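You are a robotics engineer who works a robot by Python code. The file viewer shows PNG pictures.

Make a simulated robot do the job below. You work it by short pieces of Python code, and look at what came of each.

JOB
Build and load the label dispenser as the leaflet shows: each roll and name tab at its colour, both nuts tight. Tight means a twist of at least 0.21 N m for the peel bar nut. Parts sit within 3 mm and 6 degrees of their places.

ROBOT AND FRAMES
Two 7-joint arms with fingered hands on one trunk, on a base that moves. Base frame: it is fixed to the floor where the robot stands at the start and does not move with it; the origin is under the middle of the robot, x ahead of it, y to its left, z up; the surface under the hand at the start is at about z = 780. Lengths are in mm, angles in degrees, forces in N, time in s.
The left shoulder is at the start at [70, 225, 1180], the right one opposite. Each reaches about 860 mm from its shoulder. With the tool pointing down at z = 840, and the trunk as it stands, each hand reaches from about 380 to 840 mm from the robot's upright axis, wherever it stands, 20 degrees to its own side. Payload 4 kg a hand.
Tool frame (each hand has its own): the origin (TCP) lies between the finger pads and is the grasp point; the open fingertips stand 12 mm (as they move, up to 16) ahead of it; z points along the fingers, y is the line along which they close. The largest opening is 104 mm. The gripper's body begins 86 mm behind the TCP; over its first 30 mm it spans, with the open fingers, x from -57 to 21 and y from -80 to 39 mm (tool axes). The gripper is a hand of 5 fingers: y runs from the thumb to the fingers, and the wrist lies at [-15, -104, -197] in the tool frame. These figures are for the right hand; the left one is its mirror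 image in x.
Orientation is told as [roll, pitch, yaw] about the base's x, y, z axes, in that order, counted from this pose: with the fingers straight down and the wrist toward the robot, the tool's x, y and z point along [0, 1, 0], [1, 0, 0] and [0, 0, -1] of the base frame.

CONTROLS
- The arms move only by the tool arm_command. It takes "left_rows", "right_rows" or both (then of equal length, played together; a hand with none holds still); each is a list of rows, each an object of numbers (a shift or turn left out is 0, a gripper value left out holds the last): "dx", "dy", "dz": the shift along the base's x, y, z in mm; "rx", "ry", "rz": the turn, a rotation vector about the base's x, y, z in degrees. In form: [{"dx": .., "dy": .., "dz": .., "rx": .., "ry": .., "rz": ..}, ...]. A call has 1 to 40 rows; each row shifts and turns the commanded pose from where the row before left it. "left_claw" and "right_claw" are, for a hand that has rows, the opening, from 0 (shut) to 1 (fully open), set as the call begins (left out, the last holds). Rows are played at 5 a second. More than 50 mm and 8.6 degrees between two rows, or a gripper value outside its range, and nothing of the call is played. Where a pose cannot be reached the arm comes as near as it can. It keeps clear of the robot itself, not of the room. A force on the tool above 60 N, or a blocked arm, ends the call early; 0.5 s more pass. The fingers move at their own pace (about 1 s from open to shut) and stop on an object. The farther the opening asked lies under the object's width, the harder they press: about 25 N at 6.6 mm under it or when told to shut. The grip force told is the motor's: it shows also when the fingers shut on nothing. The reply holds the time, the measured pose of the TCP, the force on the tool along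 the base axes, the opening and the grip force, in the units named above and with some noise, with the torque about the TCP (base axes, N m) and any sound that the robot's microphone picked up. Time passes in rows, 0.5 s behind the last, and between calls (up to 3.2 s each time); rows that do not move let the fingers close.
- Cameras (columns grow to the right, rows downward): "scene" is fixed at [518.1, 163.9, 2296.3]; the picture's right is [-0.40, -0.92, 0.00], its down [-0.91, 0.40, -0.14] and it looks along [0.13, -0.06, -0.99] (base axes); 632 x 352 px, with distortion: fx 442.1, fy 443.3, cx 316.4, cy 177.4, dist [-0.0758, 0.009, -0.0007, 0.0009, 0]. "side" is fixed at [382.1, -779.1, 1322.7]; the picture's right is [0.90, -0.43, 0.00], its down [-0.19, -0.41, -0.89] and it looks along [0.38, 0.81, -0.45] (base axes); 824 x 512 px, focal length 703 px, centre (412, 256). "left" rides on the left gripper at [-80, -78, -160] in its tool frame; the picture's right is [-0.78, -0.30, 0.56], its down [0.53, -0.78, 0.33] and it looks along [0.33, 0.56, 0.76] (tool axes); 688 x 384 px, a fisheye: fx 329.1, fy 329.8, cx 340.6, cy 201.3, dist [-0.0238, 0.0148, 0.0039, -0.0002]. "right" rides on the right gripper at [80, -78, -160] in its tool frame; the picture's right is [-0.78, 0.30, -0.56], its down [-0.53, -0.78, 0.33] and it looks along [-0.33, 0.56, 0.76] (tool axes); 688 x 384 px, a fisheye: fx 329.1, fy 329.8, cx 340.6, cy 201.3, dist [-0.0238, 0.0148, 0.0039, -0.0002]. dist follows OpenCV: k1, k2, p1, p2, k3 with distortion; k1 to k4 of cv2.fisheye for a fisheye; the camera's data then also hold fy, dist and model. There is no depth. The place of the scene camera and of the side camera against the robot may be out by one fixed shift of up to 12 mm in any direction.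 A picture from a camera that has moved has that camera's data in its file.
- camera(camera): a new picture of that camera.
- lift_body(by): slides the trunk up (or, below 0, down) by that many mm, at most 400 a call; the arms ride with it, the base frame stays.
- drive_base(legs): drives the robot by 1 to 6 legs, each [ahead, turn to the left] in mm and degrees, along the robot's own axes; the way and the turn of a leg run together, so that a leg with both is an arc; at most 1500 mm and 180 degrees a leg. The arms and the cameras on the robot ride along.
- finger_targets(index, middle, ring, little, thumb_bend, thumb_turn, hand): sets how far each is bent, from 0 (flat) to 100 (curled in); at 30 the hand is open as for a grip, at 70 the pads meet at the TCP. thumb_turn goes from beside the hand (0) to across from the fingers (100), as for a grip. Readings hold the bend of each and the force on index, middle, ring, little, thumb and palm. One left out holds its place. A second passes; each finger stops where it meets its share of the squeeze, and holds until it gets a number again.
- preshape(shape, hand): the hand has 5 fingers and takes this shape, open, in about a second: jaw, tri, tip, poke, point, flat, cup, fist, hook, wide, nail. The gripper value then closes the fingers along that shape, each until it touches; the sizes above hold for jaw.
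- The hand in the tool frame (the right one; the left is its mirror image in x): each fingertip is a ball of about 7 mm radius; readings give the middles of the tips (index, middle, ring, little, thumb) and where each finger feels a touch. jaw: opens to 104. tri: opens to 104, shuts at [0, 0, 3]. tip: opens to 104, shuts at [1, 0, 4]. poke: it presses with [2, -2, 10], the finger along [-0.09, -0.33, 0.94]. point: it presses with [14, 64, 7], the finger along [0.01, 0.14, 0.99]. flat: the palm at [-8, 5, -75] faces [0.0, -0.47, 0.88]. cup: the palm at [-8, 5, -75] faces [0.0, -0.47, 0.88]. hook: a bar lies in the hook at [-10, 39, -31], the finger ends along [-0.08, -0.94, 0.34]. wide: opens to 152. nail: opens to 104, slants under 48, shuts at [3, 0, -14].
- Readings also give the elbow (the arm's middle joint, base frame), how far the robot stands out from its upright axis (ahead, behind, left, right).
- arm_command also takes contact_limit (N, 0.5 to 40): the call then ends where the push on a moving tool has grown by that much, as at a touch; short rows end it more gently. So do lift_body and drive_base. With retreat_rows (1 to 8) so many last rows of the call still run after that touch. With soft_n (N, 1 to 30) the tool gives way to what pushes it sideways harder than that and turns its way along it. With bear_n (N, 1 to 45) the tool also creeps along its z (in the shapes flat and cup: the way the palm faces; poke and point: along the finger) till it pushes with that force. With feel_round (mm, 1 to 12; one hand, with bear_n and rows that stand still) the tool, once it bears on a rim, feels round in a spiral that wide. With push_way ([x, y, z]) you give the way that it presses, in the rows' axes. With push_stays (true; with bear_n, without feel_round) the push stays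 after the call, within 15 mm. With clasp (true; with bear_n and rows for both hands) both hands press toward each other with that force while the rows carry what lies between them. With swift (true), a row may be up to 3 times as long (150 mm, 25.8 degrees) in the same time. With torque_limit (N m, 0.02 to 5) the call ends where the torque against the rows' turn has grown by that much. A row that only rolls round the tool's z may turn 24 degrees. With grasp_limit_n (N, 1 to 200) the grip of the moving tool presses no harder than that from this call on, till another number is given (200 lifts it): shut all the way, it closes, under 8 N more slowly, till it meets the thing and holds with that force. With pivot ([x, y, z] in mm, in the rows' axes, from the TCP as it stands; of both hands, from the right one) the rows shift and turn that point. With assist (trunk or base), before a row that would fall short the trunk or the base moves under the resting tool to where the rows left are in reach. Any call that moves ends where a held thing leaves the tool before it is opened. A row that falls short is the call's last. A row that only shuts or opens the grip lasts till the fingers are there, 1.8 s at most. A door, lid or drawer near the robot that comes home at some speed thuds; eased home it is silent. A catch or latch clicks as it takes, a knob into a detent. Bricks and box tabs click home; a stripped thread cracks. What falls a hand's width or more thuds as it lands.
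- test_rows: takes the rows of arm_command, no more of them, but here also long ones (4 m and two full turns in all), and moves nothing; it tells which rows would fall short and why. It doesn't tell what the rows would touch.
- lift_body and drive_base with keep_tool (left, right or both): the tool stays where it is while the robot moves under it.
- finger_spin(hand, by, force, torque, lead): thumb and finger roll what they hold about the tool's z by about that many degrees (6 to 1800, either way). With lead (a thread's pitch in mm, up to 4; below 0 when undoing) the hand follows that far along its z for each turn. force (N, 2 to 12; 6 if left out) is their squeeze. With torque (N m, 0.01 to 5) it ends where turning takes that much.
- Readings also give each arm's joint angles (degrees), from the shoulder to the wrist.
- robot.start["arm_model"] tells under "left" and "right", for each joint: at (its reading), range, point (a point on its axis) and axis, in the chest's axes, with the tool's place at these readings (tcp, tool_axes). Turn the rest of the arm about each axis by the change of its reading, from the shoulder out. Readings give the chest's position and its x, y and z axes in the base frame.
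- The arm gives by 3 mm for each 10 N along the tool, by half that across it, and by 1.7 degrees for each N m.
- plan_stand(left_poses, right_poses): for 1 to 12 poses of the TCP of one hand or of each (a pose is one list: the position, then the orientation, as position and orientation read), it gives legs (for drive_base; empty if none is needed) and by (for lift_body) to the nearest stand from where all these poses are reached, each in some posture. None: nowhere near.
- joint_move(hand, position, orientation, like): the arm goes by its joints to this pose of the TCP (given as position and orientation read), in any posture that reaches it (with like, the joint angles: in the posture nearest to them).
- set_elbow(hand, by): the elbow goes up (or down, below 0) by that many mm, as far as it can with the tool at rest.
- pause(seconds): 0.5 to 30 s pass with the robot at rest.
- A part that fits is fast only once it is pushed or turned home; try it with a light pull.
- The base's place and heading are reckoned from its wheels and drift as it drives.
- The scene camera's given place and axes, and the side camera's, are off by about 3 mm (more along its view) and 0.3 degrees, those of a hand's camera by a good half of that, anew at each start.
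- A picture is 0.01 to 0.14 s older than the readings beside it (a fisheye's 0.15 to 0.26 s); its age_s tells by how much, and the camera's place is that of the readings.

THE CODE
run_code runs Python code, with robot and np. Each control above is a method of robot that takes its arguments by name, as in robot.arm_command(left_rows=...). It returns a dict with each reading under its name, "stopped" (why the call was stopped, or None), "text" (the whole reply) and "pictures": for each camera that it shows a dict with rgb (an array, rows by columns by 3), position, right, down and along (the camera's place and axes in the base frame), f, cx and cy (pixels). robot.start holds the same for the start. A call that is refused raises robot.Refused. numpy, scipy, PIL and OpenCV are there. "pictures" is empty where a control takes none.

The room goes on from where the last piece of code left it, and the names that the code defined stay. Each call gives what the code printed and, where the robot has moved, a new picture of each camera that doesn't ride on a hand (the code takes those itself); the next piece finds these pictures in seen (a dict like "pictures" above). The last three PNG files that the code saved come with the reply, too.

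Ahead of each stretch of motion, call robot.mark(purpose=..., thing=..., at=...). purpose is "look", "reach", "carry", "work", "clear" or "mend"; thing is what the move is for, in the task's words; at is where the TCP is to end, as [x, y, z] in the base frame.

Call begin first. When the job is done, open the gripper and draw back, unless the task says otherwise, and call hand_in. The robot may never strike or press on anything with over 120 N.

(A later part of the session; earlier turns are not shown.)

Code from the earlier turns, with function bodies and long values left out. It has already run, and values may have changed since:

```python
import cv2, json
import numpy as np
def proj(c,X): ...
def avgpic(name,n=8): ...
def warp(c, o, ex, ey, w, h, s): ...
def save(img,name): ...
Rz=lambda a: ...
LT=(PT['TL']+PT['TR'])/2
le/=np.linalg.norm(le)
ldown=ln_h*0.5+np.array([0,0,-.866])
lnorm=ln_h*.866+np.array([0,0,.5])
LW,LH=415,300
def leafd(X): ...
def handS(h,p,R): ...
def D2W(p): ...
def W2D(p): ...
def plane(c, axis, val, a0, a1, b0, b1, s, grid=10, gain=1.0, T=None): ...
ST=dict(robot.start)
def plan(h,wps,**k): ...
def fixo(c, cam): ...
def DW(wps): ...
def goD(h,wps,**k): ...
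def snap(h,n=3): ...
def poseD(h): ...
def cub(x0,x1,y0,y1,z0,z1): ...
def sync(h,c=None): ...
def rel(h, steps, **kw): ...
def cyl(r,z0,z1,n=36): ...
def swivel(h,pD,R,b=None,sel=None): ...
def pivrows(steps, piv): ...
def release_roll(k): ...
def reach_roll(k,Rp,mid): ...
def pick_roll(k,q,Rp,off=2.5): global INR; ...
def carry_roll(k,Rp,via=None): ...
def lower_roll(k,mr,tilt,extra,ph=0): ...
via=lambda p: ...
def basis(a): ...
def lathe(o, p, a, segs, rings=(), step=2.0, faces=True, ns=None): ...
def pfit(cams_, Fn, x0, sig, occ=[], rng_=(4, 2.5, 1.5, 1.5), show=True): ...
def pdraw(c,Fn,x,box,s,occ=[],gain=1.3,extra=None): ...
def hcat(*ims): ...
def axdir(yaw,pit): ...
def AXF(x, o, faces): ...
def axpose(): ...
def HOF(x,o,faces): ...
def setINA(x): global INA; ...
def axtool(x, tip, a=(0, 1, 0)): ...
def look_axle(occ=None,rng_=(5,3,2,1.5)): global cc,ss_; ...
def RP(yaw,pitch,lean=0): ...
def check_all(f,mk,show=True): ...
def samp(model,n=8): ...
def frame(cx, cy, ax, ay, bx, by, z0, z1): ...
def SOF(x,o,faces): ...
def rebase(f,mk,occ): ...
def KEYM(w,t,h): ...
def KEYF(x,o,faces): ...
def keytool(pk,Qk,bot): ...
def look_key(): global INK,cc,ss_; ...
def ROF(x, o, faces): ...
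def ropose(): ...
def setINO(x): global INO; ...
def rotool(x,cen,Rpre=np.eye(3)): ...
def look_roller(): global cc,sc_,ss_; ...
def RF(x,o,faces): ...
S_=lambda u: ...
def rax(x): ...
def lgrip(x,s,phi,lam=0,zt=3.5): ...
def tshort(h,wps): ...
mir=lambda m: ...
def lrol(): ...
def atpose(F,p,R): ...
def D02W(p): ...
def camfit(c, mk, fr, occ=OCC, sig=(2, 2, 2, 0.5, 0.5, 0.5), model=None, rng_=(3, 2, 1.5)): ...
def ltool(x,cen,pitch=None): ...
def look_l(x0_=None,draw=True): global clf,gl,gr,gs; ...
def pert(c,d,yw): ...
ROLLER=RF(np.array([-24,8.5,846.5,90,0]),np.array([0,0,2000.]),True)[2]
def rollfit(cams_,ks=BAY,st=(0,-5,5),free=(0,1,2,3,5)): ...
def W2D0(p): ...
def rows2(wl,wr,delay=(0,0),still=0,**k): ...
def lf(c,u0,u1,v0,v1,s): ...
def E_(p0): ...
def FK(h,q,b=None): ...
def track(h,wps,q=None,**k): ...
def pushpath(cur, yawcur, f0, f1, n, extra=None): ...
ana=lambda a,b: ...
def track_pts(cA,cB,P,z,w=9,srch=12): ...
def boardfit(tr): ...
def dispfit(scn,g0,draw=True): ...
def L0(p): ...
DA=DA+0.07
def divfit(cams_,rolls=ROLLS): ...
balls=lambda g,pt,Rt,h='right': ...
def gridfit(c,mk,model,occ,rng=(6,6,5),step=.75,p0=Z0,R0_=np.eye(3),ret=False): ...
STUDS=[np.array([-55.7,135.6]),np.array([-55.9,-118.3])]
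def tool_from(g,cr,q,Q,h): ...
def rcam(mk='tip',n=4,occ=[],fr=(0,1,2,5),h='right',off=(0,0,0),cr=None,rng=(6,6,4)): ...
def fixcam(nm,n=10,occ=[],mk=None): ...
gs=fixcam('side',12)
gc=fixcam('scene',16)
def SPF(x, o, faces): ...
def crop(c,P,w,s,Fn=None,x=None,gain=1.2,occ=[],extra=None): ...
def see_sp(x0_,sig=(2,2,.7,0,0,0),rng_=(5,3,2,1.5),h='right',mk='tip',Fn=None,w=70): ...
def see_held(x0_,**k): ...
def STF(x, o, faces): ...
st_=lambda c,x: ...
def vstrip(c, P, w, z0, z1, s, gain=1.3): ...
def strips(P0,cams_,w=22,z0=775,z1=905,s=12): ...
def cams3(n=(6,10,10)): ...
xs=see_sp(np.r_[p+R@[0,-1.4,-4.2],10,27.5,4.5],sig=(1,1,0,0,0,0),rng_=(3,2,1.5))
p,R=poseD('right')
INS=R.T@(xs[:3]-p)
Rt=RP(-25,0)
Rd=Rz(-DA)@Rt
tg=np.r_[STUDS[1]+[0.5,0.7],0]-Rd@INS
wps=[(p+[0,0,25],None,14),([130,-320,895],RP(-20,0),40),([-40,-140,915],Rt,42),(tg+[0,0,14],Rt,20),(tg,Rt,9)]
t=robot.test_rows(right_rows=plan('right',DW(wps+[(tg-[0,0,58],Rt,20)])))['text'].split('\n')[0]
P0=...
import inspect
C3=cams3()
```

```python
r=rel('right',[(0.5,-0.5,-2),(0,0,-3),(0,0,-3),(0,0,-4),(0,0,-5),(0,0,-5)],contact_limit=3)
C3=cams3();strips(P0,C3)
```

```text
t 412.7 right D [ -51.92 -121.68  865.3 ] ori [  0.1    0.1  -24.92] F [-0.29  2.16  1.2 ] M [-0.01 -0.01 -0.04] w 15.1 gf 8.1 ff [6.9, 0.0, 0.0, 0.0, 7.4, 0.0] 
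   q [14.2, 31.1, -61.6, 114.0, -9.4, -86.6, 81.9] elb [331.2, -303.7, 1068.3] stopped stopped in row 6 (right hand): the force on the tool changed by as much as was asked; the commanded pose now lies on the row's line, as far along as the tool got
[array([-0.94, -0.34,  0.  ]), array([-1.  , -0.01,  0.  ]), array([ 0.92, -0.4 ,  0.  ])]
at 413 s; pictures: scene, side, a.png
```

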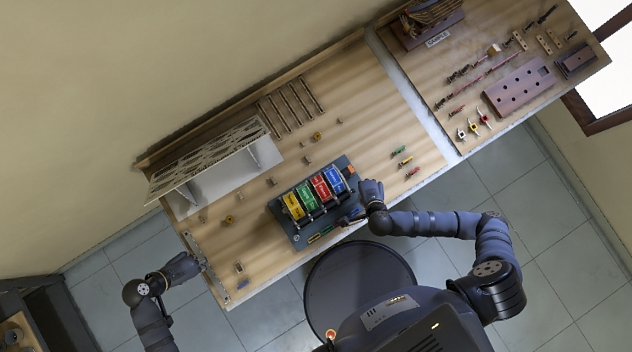

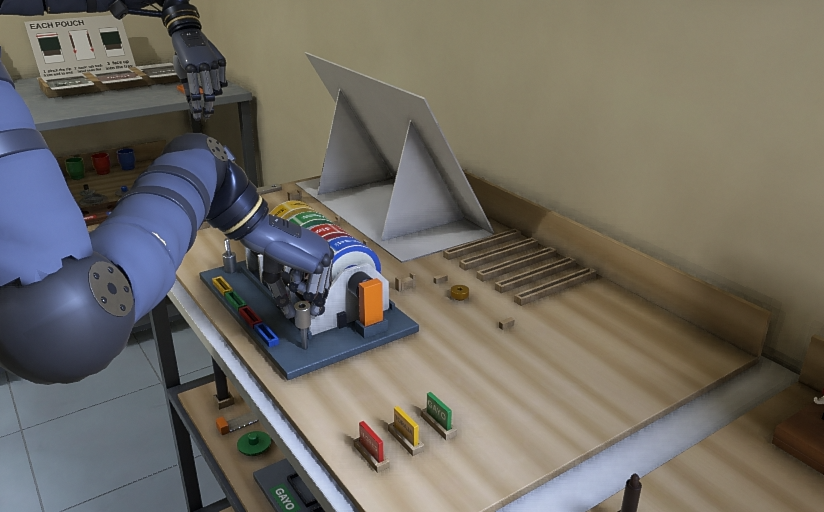

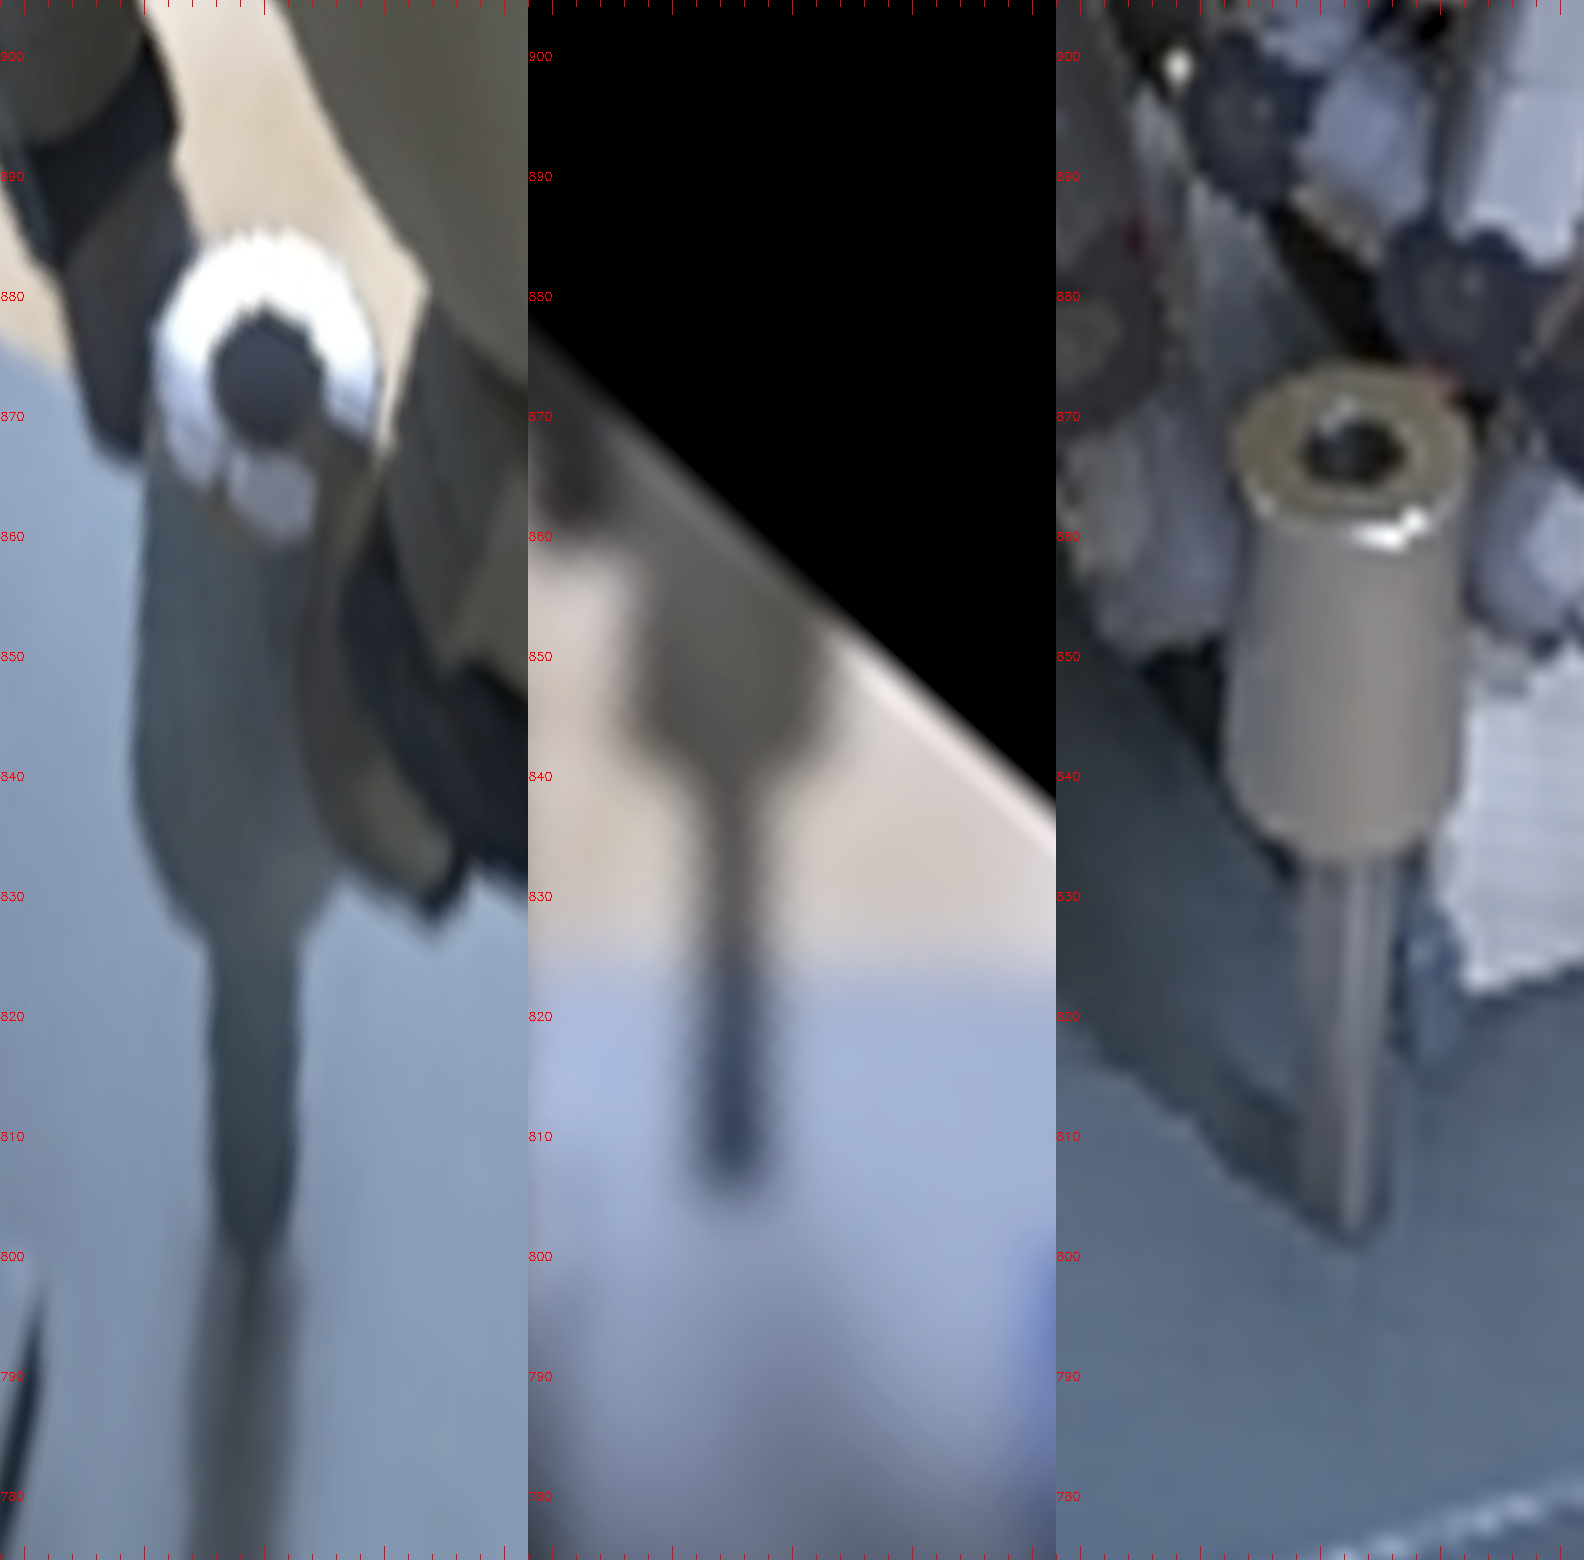

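```python
r=rel('right',[(-0.7,0.7,0),(0,0,-3),(0,0,-5),(0,0,-5),(0,0,-5),(0,0,-5),(0,0,-5),(0,0,-5),(0,0,-4),(0,0,-3)],contact_limit=5)
C3=cams3();strips(P0,C3)
```

```text
t 415.4 right D [ -51.14 -121.19  828.8 ] ori [  0.1    0.1  -24.92] F [-0.49  0.78  0.9 ] M [ 0.    0.   -0.02] w 15.0 gf 8.1 ff [7.0, 0.0, 0.1, 0.0, 6.6, 0.0] 
   q [12.5, 29.7, -62.3, 107.5, -12.0, -81.0, 83.6] elb [322.8, -293.1, 1063.5] stopped stopped in row 10 (right hand): the force on the tool changed by as much as was asked; the commanded pose now lies on the row's line, as far along as the tool got
[array([-0.94, -0.33,  0.  ]), array([-1.  , -0.01,  0.  ]), array([ 0.92, -0.4 ,  0.  ])]
at 415 s; pictures: scene, side, a.png
```

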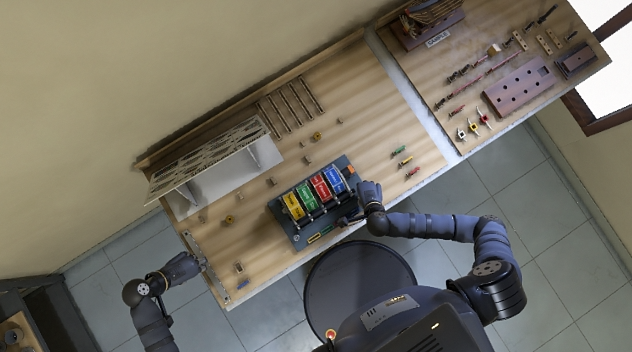

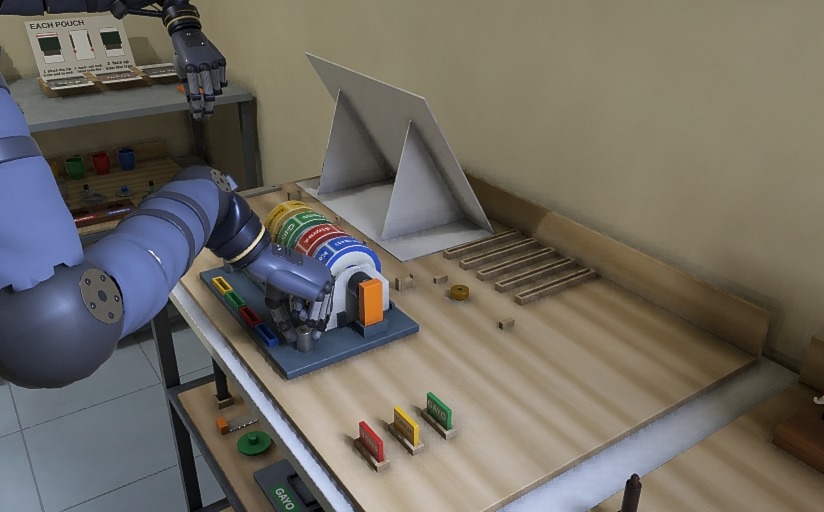

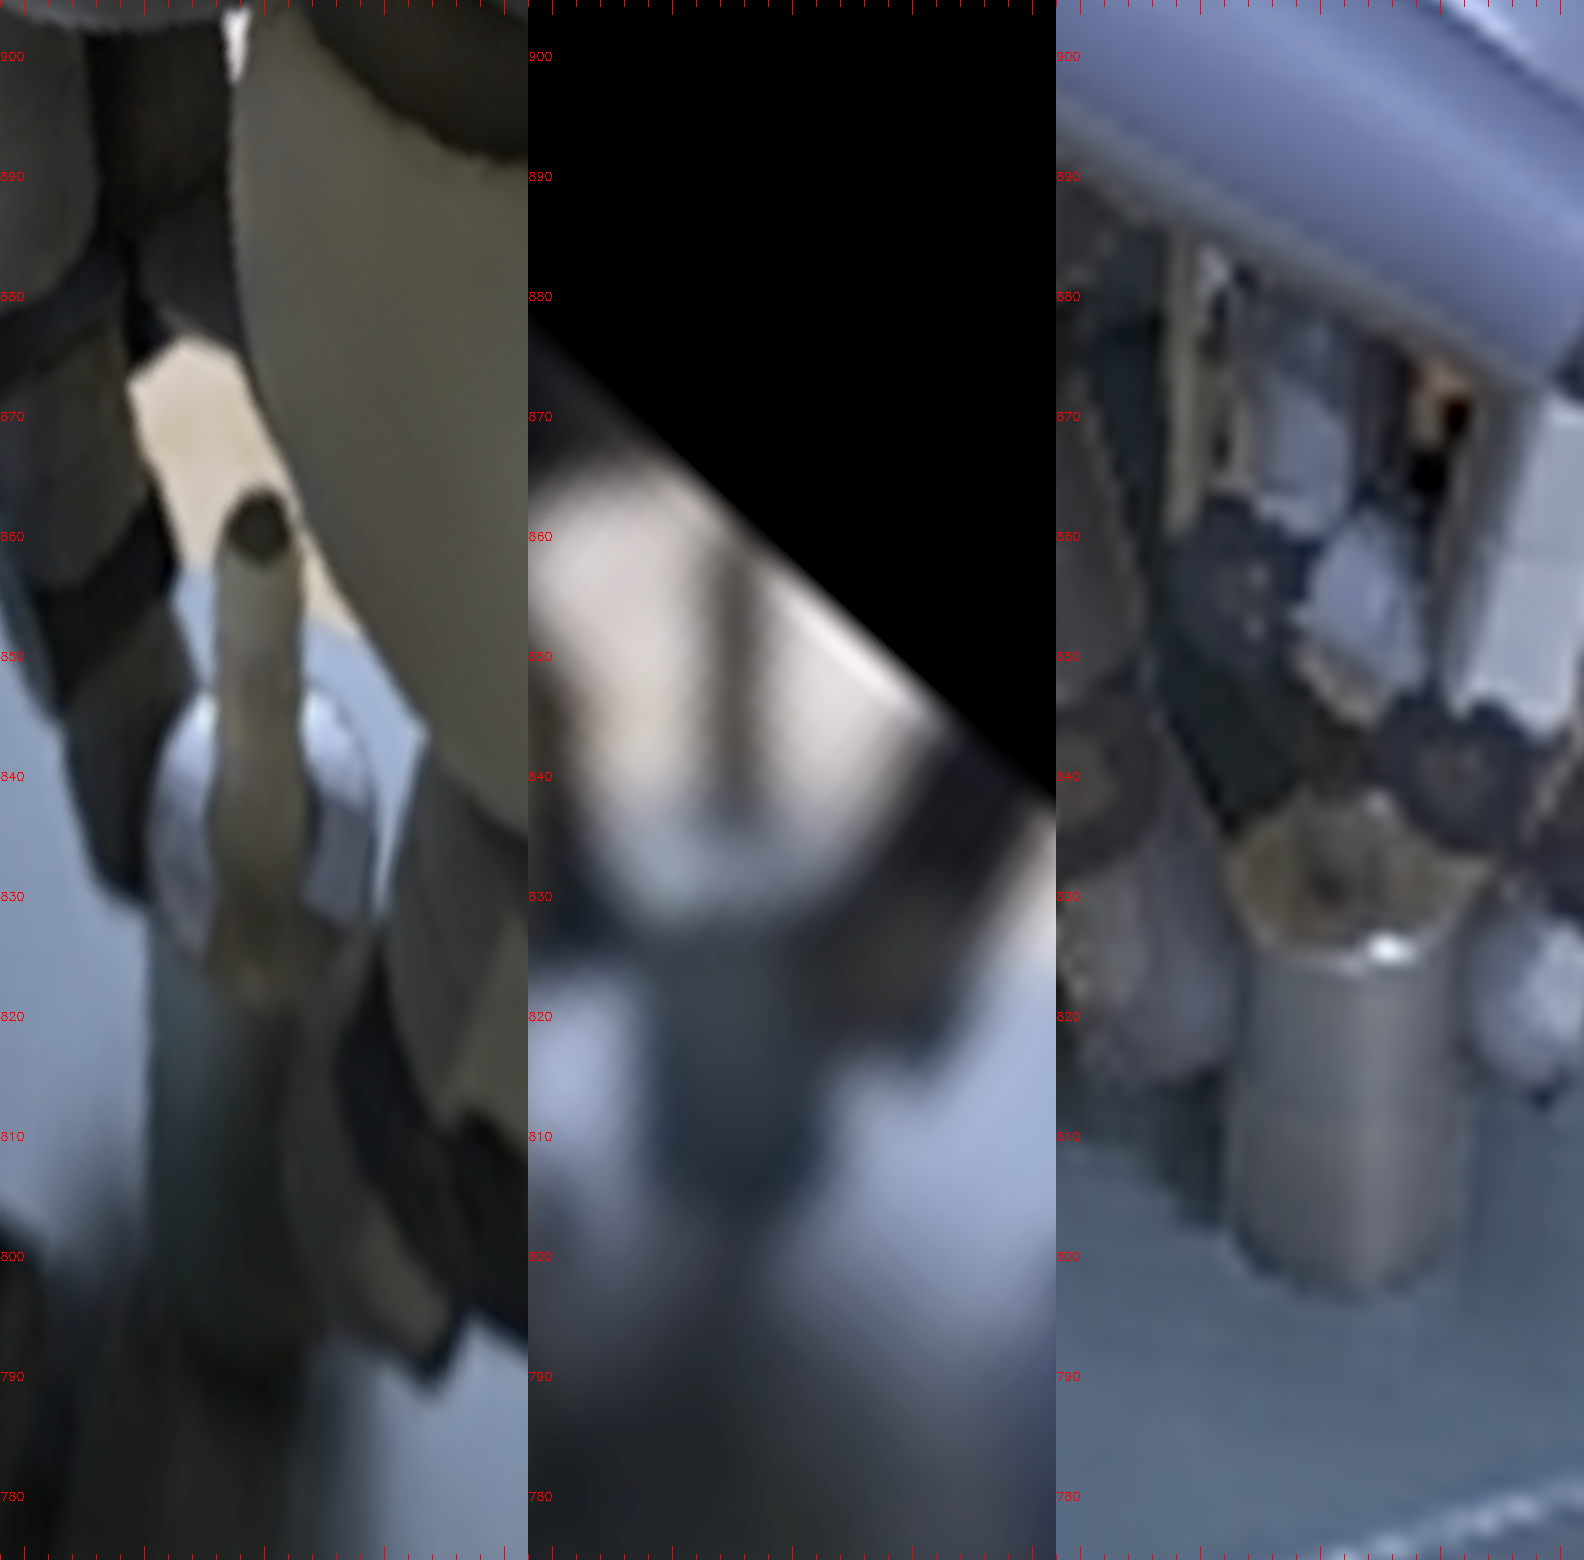

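```python
cl=fixo(sync('left',snap('left',10)),'left')
print(poseD('left'),W2D(cl['position']))
save(cv2.resize(cl['rgb'],None,fx=2.5,fy=2.5,interpolation=cv2.INTER_CUBIC),'a.png')
print(L0([-95,421.5,799]),L0([160,427,799]),L0([123,274,806]),L0([207,-132,806]),L0([-87,350,823]))
```

```text
(array([ 21.92, 434.15, 979.68]), array([[ 1.  ,  0.01,  0.  ],
       [ 0.01, -1.  , -0.  ],
       [ 0.  ,  0.  , -1.  ]])) [ -60.88  510.59 1138.24]
[-101.51  446.9   799.  ] [153.43 454.78 799.  ] [117.86 301.44 806.  ] [ 205.64 -103.76  806.  ] [-92.84 375.48 823.  ]
at 415 s; pictures: a.png
```

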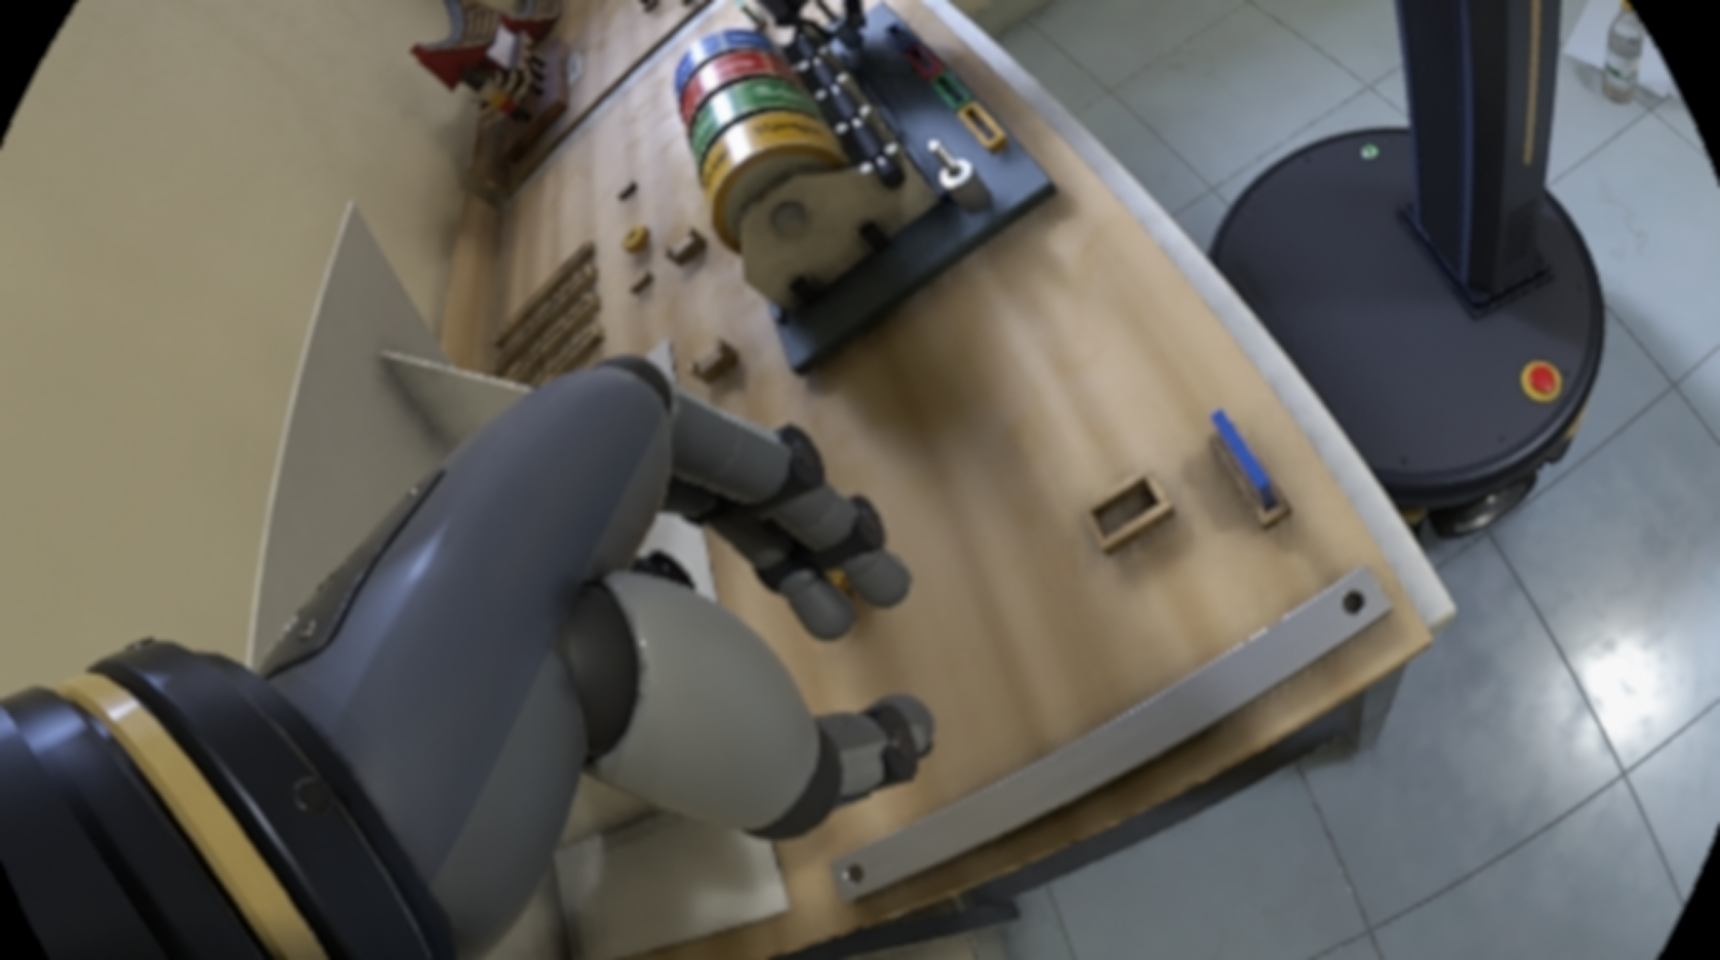

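```python
CLB0=cl
a=plane(cl,'z',799,-130,190,400,490,5,gain=1.1)
sc=dict(gc);sc['rgb']=avgpic('scene',10)['rgb']
sd=dict(gs);sd['rgb']=avgpic('side',10)['rgb']
b=plane(sc,'z',799,-130,190,400,490,5)
d=plane(sd,'z',799,-130,190,400,490,5)
save(hcat(a,b,d),'a.png')
print(ST['left_fingertips'],ST['left_grip_width'],ST['left_bend'])
```

```text
[[-9.5, 18.2, 5.3], [8.8, 17.6, 4.2], [23.9, -6.4, -55.1], [35.8, -8.3, -61.7], [0.2, -17.8, 2.9]] 18.5 [61.0, 61.0, 95.0, 96.0, 63.0, 100.0]
at 415 s; pictures: a.png
```

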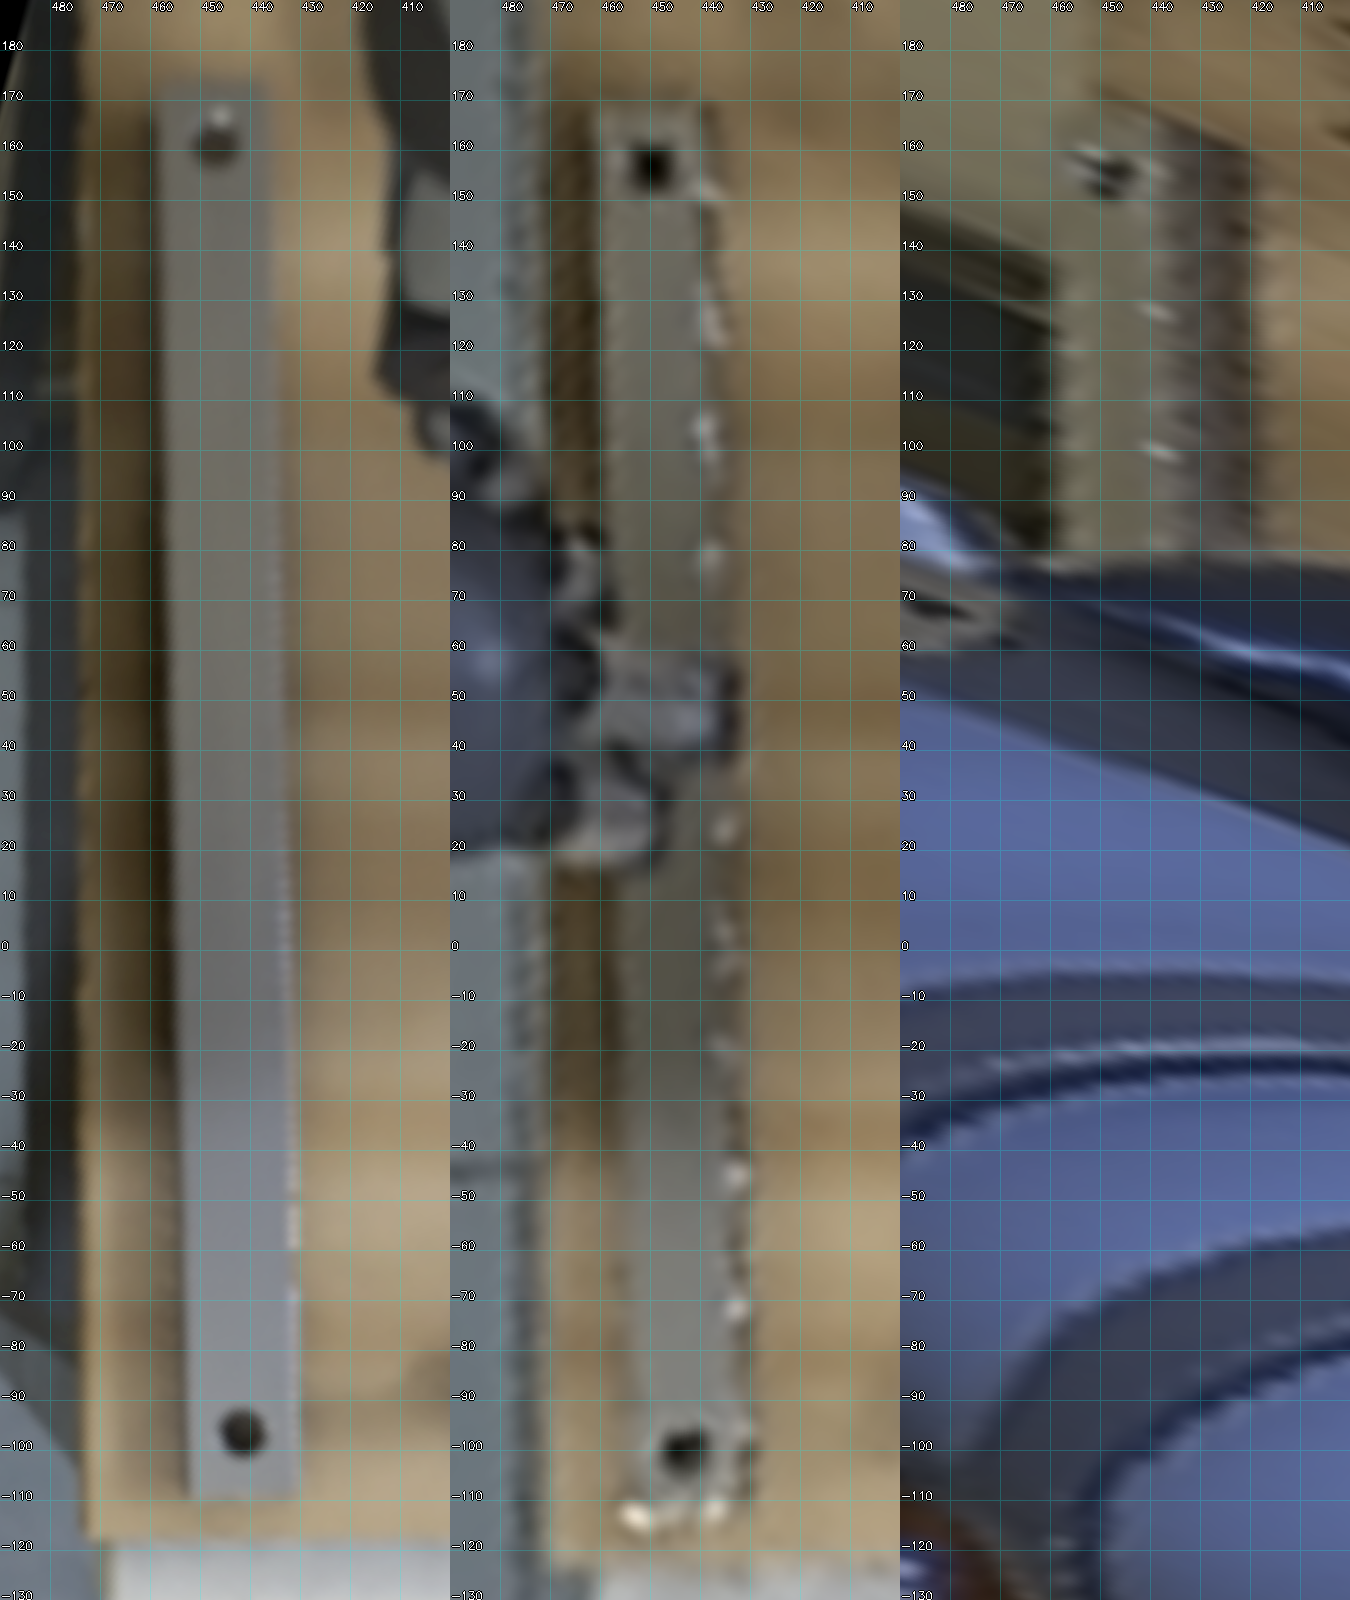

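```python
import os,glob
print(glob.glob('*.png'))
G=dict(globals())
for k,v in G.items():
    if isinstance(v,dict) and 'rgb' in v and 'position' in v:
        try: print(k,W2D(v['position']).round(0),np.array(v['along']).round(2),end=' | ')
        except Exception as e: pass
print()
print(ROLLER if len(str(ROLLER))<1500 else str(ROLLER)[:1500])
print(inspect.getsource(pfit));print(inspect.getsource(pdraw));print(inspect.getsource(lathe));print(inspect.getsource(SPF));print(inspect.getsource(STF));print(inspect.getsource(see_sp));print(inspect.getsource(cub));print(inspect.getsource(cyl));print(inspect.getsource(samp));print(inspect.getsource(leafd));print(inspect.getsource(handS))
```

```text
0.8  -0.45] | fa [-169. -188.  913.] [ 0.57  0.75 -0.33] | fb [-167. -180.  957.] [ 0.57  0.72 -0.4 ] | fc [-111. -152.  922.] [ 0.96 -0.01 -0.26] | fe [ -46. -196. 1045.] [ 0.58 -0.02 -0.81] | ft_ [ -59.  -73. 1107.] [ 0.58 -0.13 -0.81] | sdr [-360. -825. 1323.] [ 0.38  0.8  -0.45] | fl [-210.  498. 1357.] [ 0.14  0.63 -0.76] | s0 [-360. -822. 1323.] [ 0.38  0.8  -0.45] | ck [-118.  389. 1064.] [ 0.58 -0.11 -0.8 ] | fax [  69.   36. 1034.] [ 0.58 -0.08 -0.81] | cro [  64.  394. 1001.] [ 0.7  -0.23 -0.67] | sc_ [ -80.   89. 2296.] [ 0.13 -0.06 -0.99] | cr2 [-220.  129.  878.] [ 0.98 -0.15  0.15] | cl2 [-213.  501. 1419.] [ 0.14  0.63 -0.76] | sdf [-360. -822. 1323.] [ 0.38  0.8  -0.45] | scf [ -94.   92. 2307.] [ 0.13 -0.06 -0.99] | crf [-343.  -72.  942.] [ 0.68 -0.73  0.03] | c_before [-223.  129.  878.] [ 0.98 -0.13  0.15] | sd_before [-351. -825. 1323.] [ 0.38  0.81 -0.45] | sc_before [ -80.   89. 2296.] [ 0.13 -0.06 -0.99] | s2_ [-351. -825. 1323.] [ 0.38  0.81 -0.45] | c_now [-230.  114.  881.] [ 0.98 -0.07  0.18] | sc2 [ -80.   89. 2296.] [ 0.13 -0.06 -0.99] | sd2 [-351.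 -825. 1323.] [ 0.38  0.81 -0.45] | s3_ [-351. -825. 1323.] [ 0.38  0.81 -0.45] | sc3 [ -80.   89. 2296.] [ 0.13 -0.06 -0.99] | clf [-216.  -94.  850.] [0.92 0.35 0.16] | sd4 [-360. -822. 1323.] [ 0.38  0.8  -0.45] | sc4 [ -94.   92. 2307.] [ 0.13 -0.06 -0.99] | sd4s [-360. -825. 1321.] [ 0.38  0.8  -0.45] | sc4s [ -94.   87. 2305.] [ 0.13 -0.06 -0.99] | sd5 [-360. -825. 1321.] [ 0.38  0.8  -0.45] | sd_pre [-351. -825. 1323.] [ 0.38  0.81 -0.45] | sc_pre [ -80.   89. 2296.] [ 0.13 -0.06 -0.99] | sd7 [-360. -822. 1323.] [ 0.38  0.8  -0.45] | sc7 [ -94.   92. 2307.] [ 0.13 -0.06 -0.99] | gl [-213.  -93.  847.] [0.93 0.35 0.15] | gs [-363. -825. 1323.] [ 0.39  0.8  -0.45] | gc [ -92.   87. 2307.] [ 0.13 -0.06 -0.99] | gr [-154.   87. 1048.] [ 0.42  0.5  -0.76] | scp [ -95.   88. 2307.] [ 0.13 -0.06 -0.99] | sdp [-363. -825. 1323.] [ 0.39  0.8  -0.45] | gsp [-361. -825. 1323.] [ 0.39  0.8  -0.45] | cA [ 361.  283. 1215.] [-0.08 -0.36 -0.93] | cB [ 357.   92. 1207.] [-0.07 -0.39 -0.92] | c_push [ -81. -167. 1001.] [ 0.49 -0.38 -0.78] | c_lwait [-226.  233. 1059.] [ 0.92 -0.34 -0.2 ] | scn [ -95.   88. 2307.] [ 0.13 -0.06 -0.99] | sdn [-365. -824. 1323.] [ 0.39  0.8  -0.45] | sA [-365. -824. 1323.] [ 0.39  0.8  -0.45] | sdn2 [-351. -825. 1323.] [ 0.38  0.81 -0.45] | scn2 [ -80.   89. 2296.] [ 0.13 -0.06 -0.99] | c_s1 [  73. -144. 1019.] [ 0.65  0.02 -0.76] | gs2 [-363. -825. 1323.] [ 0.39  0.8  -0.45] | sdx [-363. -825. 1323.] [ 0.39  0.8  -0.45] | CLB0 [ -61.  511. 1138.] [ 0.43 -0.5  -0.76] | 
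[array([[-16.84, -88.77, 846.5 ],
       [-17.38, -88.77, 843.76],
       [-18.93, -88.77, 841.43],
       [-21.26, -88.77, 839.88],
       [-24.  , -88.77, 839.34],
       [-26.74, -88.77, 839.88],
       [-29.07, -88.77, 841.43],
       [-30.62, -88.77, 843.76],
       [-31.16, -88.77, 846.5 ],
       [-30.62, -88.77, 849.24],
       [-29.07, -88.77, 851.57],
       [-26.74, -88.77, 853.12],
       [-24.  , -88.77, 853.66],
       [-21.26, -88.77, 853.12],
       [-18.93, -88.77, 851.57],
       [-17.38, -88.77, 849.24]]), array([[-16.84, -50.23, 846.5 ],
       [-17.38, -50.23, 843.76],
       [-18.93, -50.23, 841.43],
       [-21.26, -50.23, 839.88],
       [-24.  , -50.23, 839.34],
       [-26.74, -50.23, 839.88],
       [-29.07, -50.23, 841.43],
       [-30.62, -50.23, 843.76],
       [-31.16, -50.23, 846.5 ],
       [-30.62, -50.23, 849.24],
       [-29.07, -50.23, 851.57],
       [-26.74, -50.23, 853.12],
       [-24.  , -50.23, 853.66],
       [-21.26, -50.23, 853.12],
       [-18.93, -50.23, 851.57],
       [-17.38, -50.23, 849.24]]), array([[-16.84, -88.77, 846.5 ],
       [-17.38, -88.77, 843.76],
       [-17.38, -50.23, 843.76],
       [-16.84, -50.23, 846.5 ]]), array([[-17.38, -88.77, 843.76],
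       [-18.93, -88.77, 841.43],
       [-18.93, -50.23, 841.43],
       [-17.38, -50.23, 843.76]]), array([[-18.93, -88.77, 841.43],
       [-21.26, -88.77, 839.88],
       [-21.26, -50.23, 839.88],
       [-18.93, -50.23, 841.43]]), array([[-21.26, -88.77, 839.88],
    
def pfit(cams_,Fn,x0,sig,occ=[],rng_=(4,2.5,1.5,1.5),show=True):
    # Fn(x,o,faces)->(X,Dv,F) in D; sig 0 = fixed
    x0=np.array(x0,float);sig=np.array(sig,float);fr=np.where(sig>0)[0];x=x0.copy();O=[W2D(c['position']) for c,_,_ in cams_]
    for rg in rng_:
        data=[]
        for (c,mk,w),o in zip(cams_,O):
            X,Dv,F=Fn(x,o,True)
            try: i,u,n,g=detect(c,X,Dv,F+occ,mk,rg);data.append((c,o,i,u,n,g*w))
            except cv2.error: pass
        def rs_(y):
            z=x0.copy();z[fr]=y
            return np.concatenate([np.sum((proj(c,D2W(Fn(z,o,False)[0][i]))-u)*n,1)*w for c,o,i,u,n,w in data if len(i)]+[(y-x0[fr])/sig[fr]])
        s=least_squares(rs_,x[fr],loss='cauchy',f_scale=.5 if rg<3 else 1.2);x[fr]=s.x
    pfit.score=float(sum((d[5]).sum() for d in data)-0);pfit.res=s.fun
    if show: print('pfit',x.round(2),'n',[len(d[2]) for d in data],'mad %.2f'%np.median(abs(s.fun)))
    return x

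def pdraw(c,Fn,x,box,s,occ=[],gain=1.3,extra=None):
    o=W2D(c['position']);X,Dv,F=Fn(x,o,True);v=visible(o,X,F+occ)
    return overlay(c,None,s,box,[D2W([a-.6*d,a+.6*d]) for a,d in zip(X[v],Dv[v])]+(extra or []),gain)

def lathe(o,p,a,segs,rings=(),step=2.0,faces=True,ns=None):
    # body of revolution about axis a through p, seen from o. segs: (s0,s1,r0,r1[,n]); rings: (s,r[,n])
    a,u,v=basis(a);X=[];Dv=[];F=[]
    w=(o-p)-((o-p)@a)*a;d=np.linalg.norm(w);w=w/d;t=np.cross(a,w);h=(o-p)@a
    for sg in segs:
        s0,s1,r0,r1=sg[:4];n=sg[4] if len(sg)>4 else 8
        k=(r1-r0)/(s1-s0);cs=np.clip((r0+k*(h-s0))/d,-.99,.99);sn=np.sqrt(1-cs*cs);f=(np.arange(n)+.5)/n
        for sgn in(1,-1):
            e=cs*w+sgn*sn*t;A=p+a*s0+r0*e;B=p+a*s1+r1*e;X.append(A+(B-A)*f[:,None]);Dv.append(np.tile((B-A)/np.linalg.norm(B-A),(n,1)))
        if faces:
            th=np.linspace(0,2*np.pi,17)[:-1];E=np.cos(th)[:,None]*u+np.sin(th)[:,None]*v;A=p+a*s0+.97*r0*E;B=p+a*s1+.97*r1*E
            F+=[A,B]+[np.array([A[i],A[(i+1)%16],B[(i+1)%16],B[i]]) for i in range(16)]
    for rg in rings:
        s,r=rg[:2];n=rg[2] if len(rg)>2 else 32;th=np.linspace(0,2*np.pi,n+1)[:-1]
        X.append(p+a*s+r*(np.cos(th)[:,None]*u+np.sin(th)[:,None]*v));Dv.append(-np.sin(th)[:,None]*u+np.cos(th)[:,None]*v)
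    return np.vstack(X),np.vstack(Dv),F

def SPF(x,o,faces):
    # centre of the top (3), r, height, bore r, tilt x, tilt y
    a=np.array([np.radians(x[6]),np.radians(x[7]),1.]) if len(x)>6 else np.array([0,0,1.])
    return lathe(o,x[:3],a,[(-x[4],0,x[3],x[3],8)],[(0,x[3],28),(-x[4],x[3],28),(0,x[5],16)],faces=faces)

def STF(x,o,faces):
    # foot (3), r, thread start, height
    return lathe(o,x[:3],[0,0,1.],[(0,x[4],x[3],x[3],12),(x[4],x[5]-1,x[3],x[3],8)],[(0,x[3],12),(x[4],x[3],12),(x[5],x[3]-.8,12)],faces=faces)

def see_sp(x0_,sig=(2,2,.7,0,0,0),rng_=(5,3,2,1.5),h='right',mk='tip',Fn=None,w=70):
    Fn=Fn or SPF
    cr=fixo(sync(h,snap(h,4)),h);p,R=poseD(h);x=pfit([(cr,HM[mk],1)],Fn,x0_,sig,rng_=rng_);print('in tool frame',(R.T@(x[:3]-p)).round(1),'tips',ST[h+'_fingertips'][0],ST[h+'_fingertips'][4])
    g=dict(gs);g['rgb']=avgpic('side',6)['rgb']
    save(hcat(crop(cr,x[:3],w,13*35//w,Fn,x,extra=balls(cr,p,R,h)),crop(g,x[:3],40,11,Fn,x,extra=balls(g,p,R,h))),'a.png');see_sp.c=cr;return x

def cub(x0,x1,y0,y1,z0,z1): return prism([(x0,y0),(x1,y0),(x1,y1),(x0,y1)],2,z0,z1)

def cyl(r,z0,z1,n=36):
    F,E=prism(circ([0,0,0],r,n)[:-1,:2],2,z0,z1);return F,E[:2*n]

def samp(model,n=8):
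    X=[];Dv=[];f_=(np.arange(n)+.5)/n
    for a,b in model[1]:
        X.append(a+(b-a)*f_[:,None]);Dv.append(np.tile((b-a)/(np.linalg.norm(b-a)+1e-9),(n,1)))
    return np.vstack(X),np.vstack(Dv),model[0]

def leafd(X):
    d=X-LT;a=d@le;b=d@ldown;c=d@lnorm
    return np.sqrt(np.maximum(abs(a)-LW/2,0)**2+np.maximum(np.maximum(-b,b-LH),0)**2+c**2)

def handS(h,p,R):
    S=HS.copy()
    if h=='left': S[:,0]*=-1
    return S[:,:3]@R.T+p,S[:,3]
at 415 s; pictures: none, as the robot has not moved
```

```python
print(glob.glob('*.png'))
print(LT,le,ldown,LW,LH)
cen=LT+ldown*LH/2
res=[]
for k,v in G.items():
    if isinstance(v,dict) and 'rgb' in v and 'position' in v:
        try:
            o=np.array(v['position']);d=cen-o;cs=d@np.array(v['along'])/np.linalg.norm(d);u=proj(v,cen)[0]
            if cs>0.6 and 0<u[0]<v['rgb'].shape[1] and 0<u[1]<v['rgb'].shape[0]: res.append((round(np.linalg.norm(d)),k,round(float(-d@lnorm/np.linalg.norm(d)),2),u.round(0)))
        except Exception as e: pass
for r_ in sorted(res,key=lambda a:a[0])[:20]: print(r_)
```

```text
['r.png', 'a.png', 'c.png', 's.png', 'l.png', 'b.png']
[ 811.49  350.57 1056.03] [-0.13  0.99  0.  ] [ 0.5   0.06 -0.87] 421.43773755733736 306
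(299, 'c2', 0.62, array([287., 206.]))
(300, 'cA', 0.62, array([284., 205.]))
(309, 'cro', -0.58, array([492., 139.]))
(317, 'c3', 0.57, array([ 71., 175.]))
(318, 'cB', 0.57, array([ 69., 173.]))
(365, 'c5', -0.45, array([485.,  83.]))
(365, 'c6', -0.45, array([485.,  83.]))
(388, 'c4', -0.46, array([444., 109.]))
(481, 'fk', -0.64, array([490.,  57.]))
(481, 'ck', -0.64, array([492.,  57.]))
(501, 'cr', -0.68, array([572., 229.]))
(504, 'gr', -0.67, array([569., 229.]))
(515, 'cl', -0.43, array([175., 232.]))
(515, 'CLB0', -0.43, array([175., 232.]))
(520, 'c9', -0.77, array([429., 347.]))
(520, 'f9', -0.76, array([427., 347.]))
(521, 'c10', -0.77, array([430., 347.]))
(521, 'f10', -0.76, array([428., 346.]))
(523, 'c8', -0.77, array([429., 341.]))
(523, 'f8', -0.77, array([427., 341.]))
at 415 s; pictures: none, as the robot has not moved
```

```python
ims=[]
for k in ['cro','c4','ck','c9','gr']:
    c=G[k];img=warp(c,LT+le*(LW/2+20)-ldown*20,-le,ldown,LW+40,LH+40,2.0);ims.append(img)
save(np.vstack([np.hstack(ims[:2]),np.hstack(ims[2:4])]),'a.png')
print([k for k in G if isinstance(G[k],np.ndarray) and G[k].ndim==3 and G[k].shape[2]==3 and G[k].shape[0]>100])
print(robot.start.keys())
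```

```text
['a', 'b', 'd', 'E0', 'im']
dict_keys(['stopped', 'text', 'time_s', 'left_position', 'left_orientation', 'left_ft_force', 'left_moment', 'left_grip_width', 'left_grip_force', 'left_shape', 'left_bend', 'left_finger forces', 'left_fingertips', 'left_joint angles', 'left_elbow', 'right_position', 'right_orientation', 'right_ft_force', 'right_moment', 'right_grip_width', 'right_grip_force', 'right_shape', 'right_bend', 'right_finger forces', 'right_fingertips', 'right_joint angles', 'right_elbow', 'trunk travel left (down, up)', 'robot x, y, heading', 'stands out', 'chest position', 'chest axes', 'pictures', 'arm_model'])
at 415 s; pictures: a.png
```

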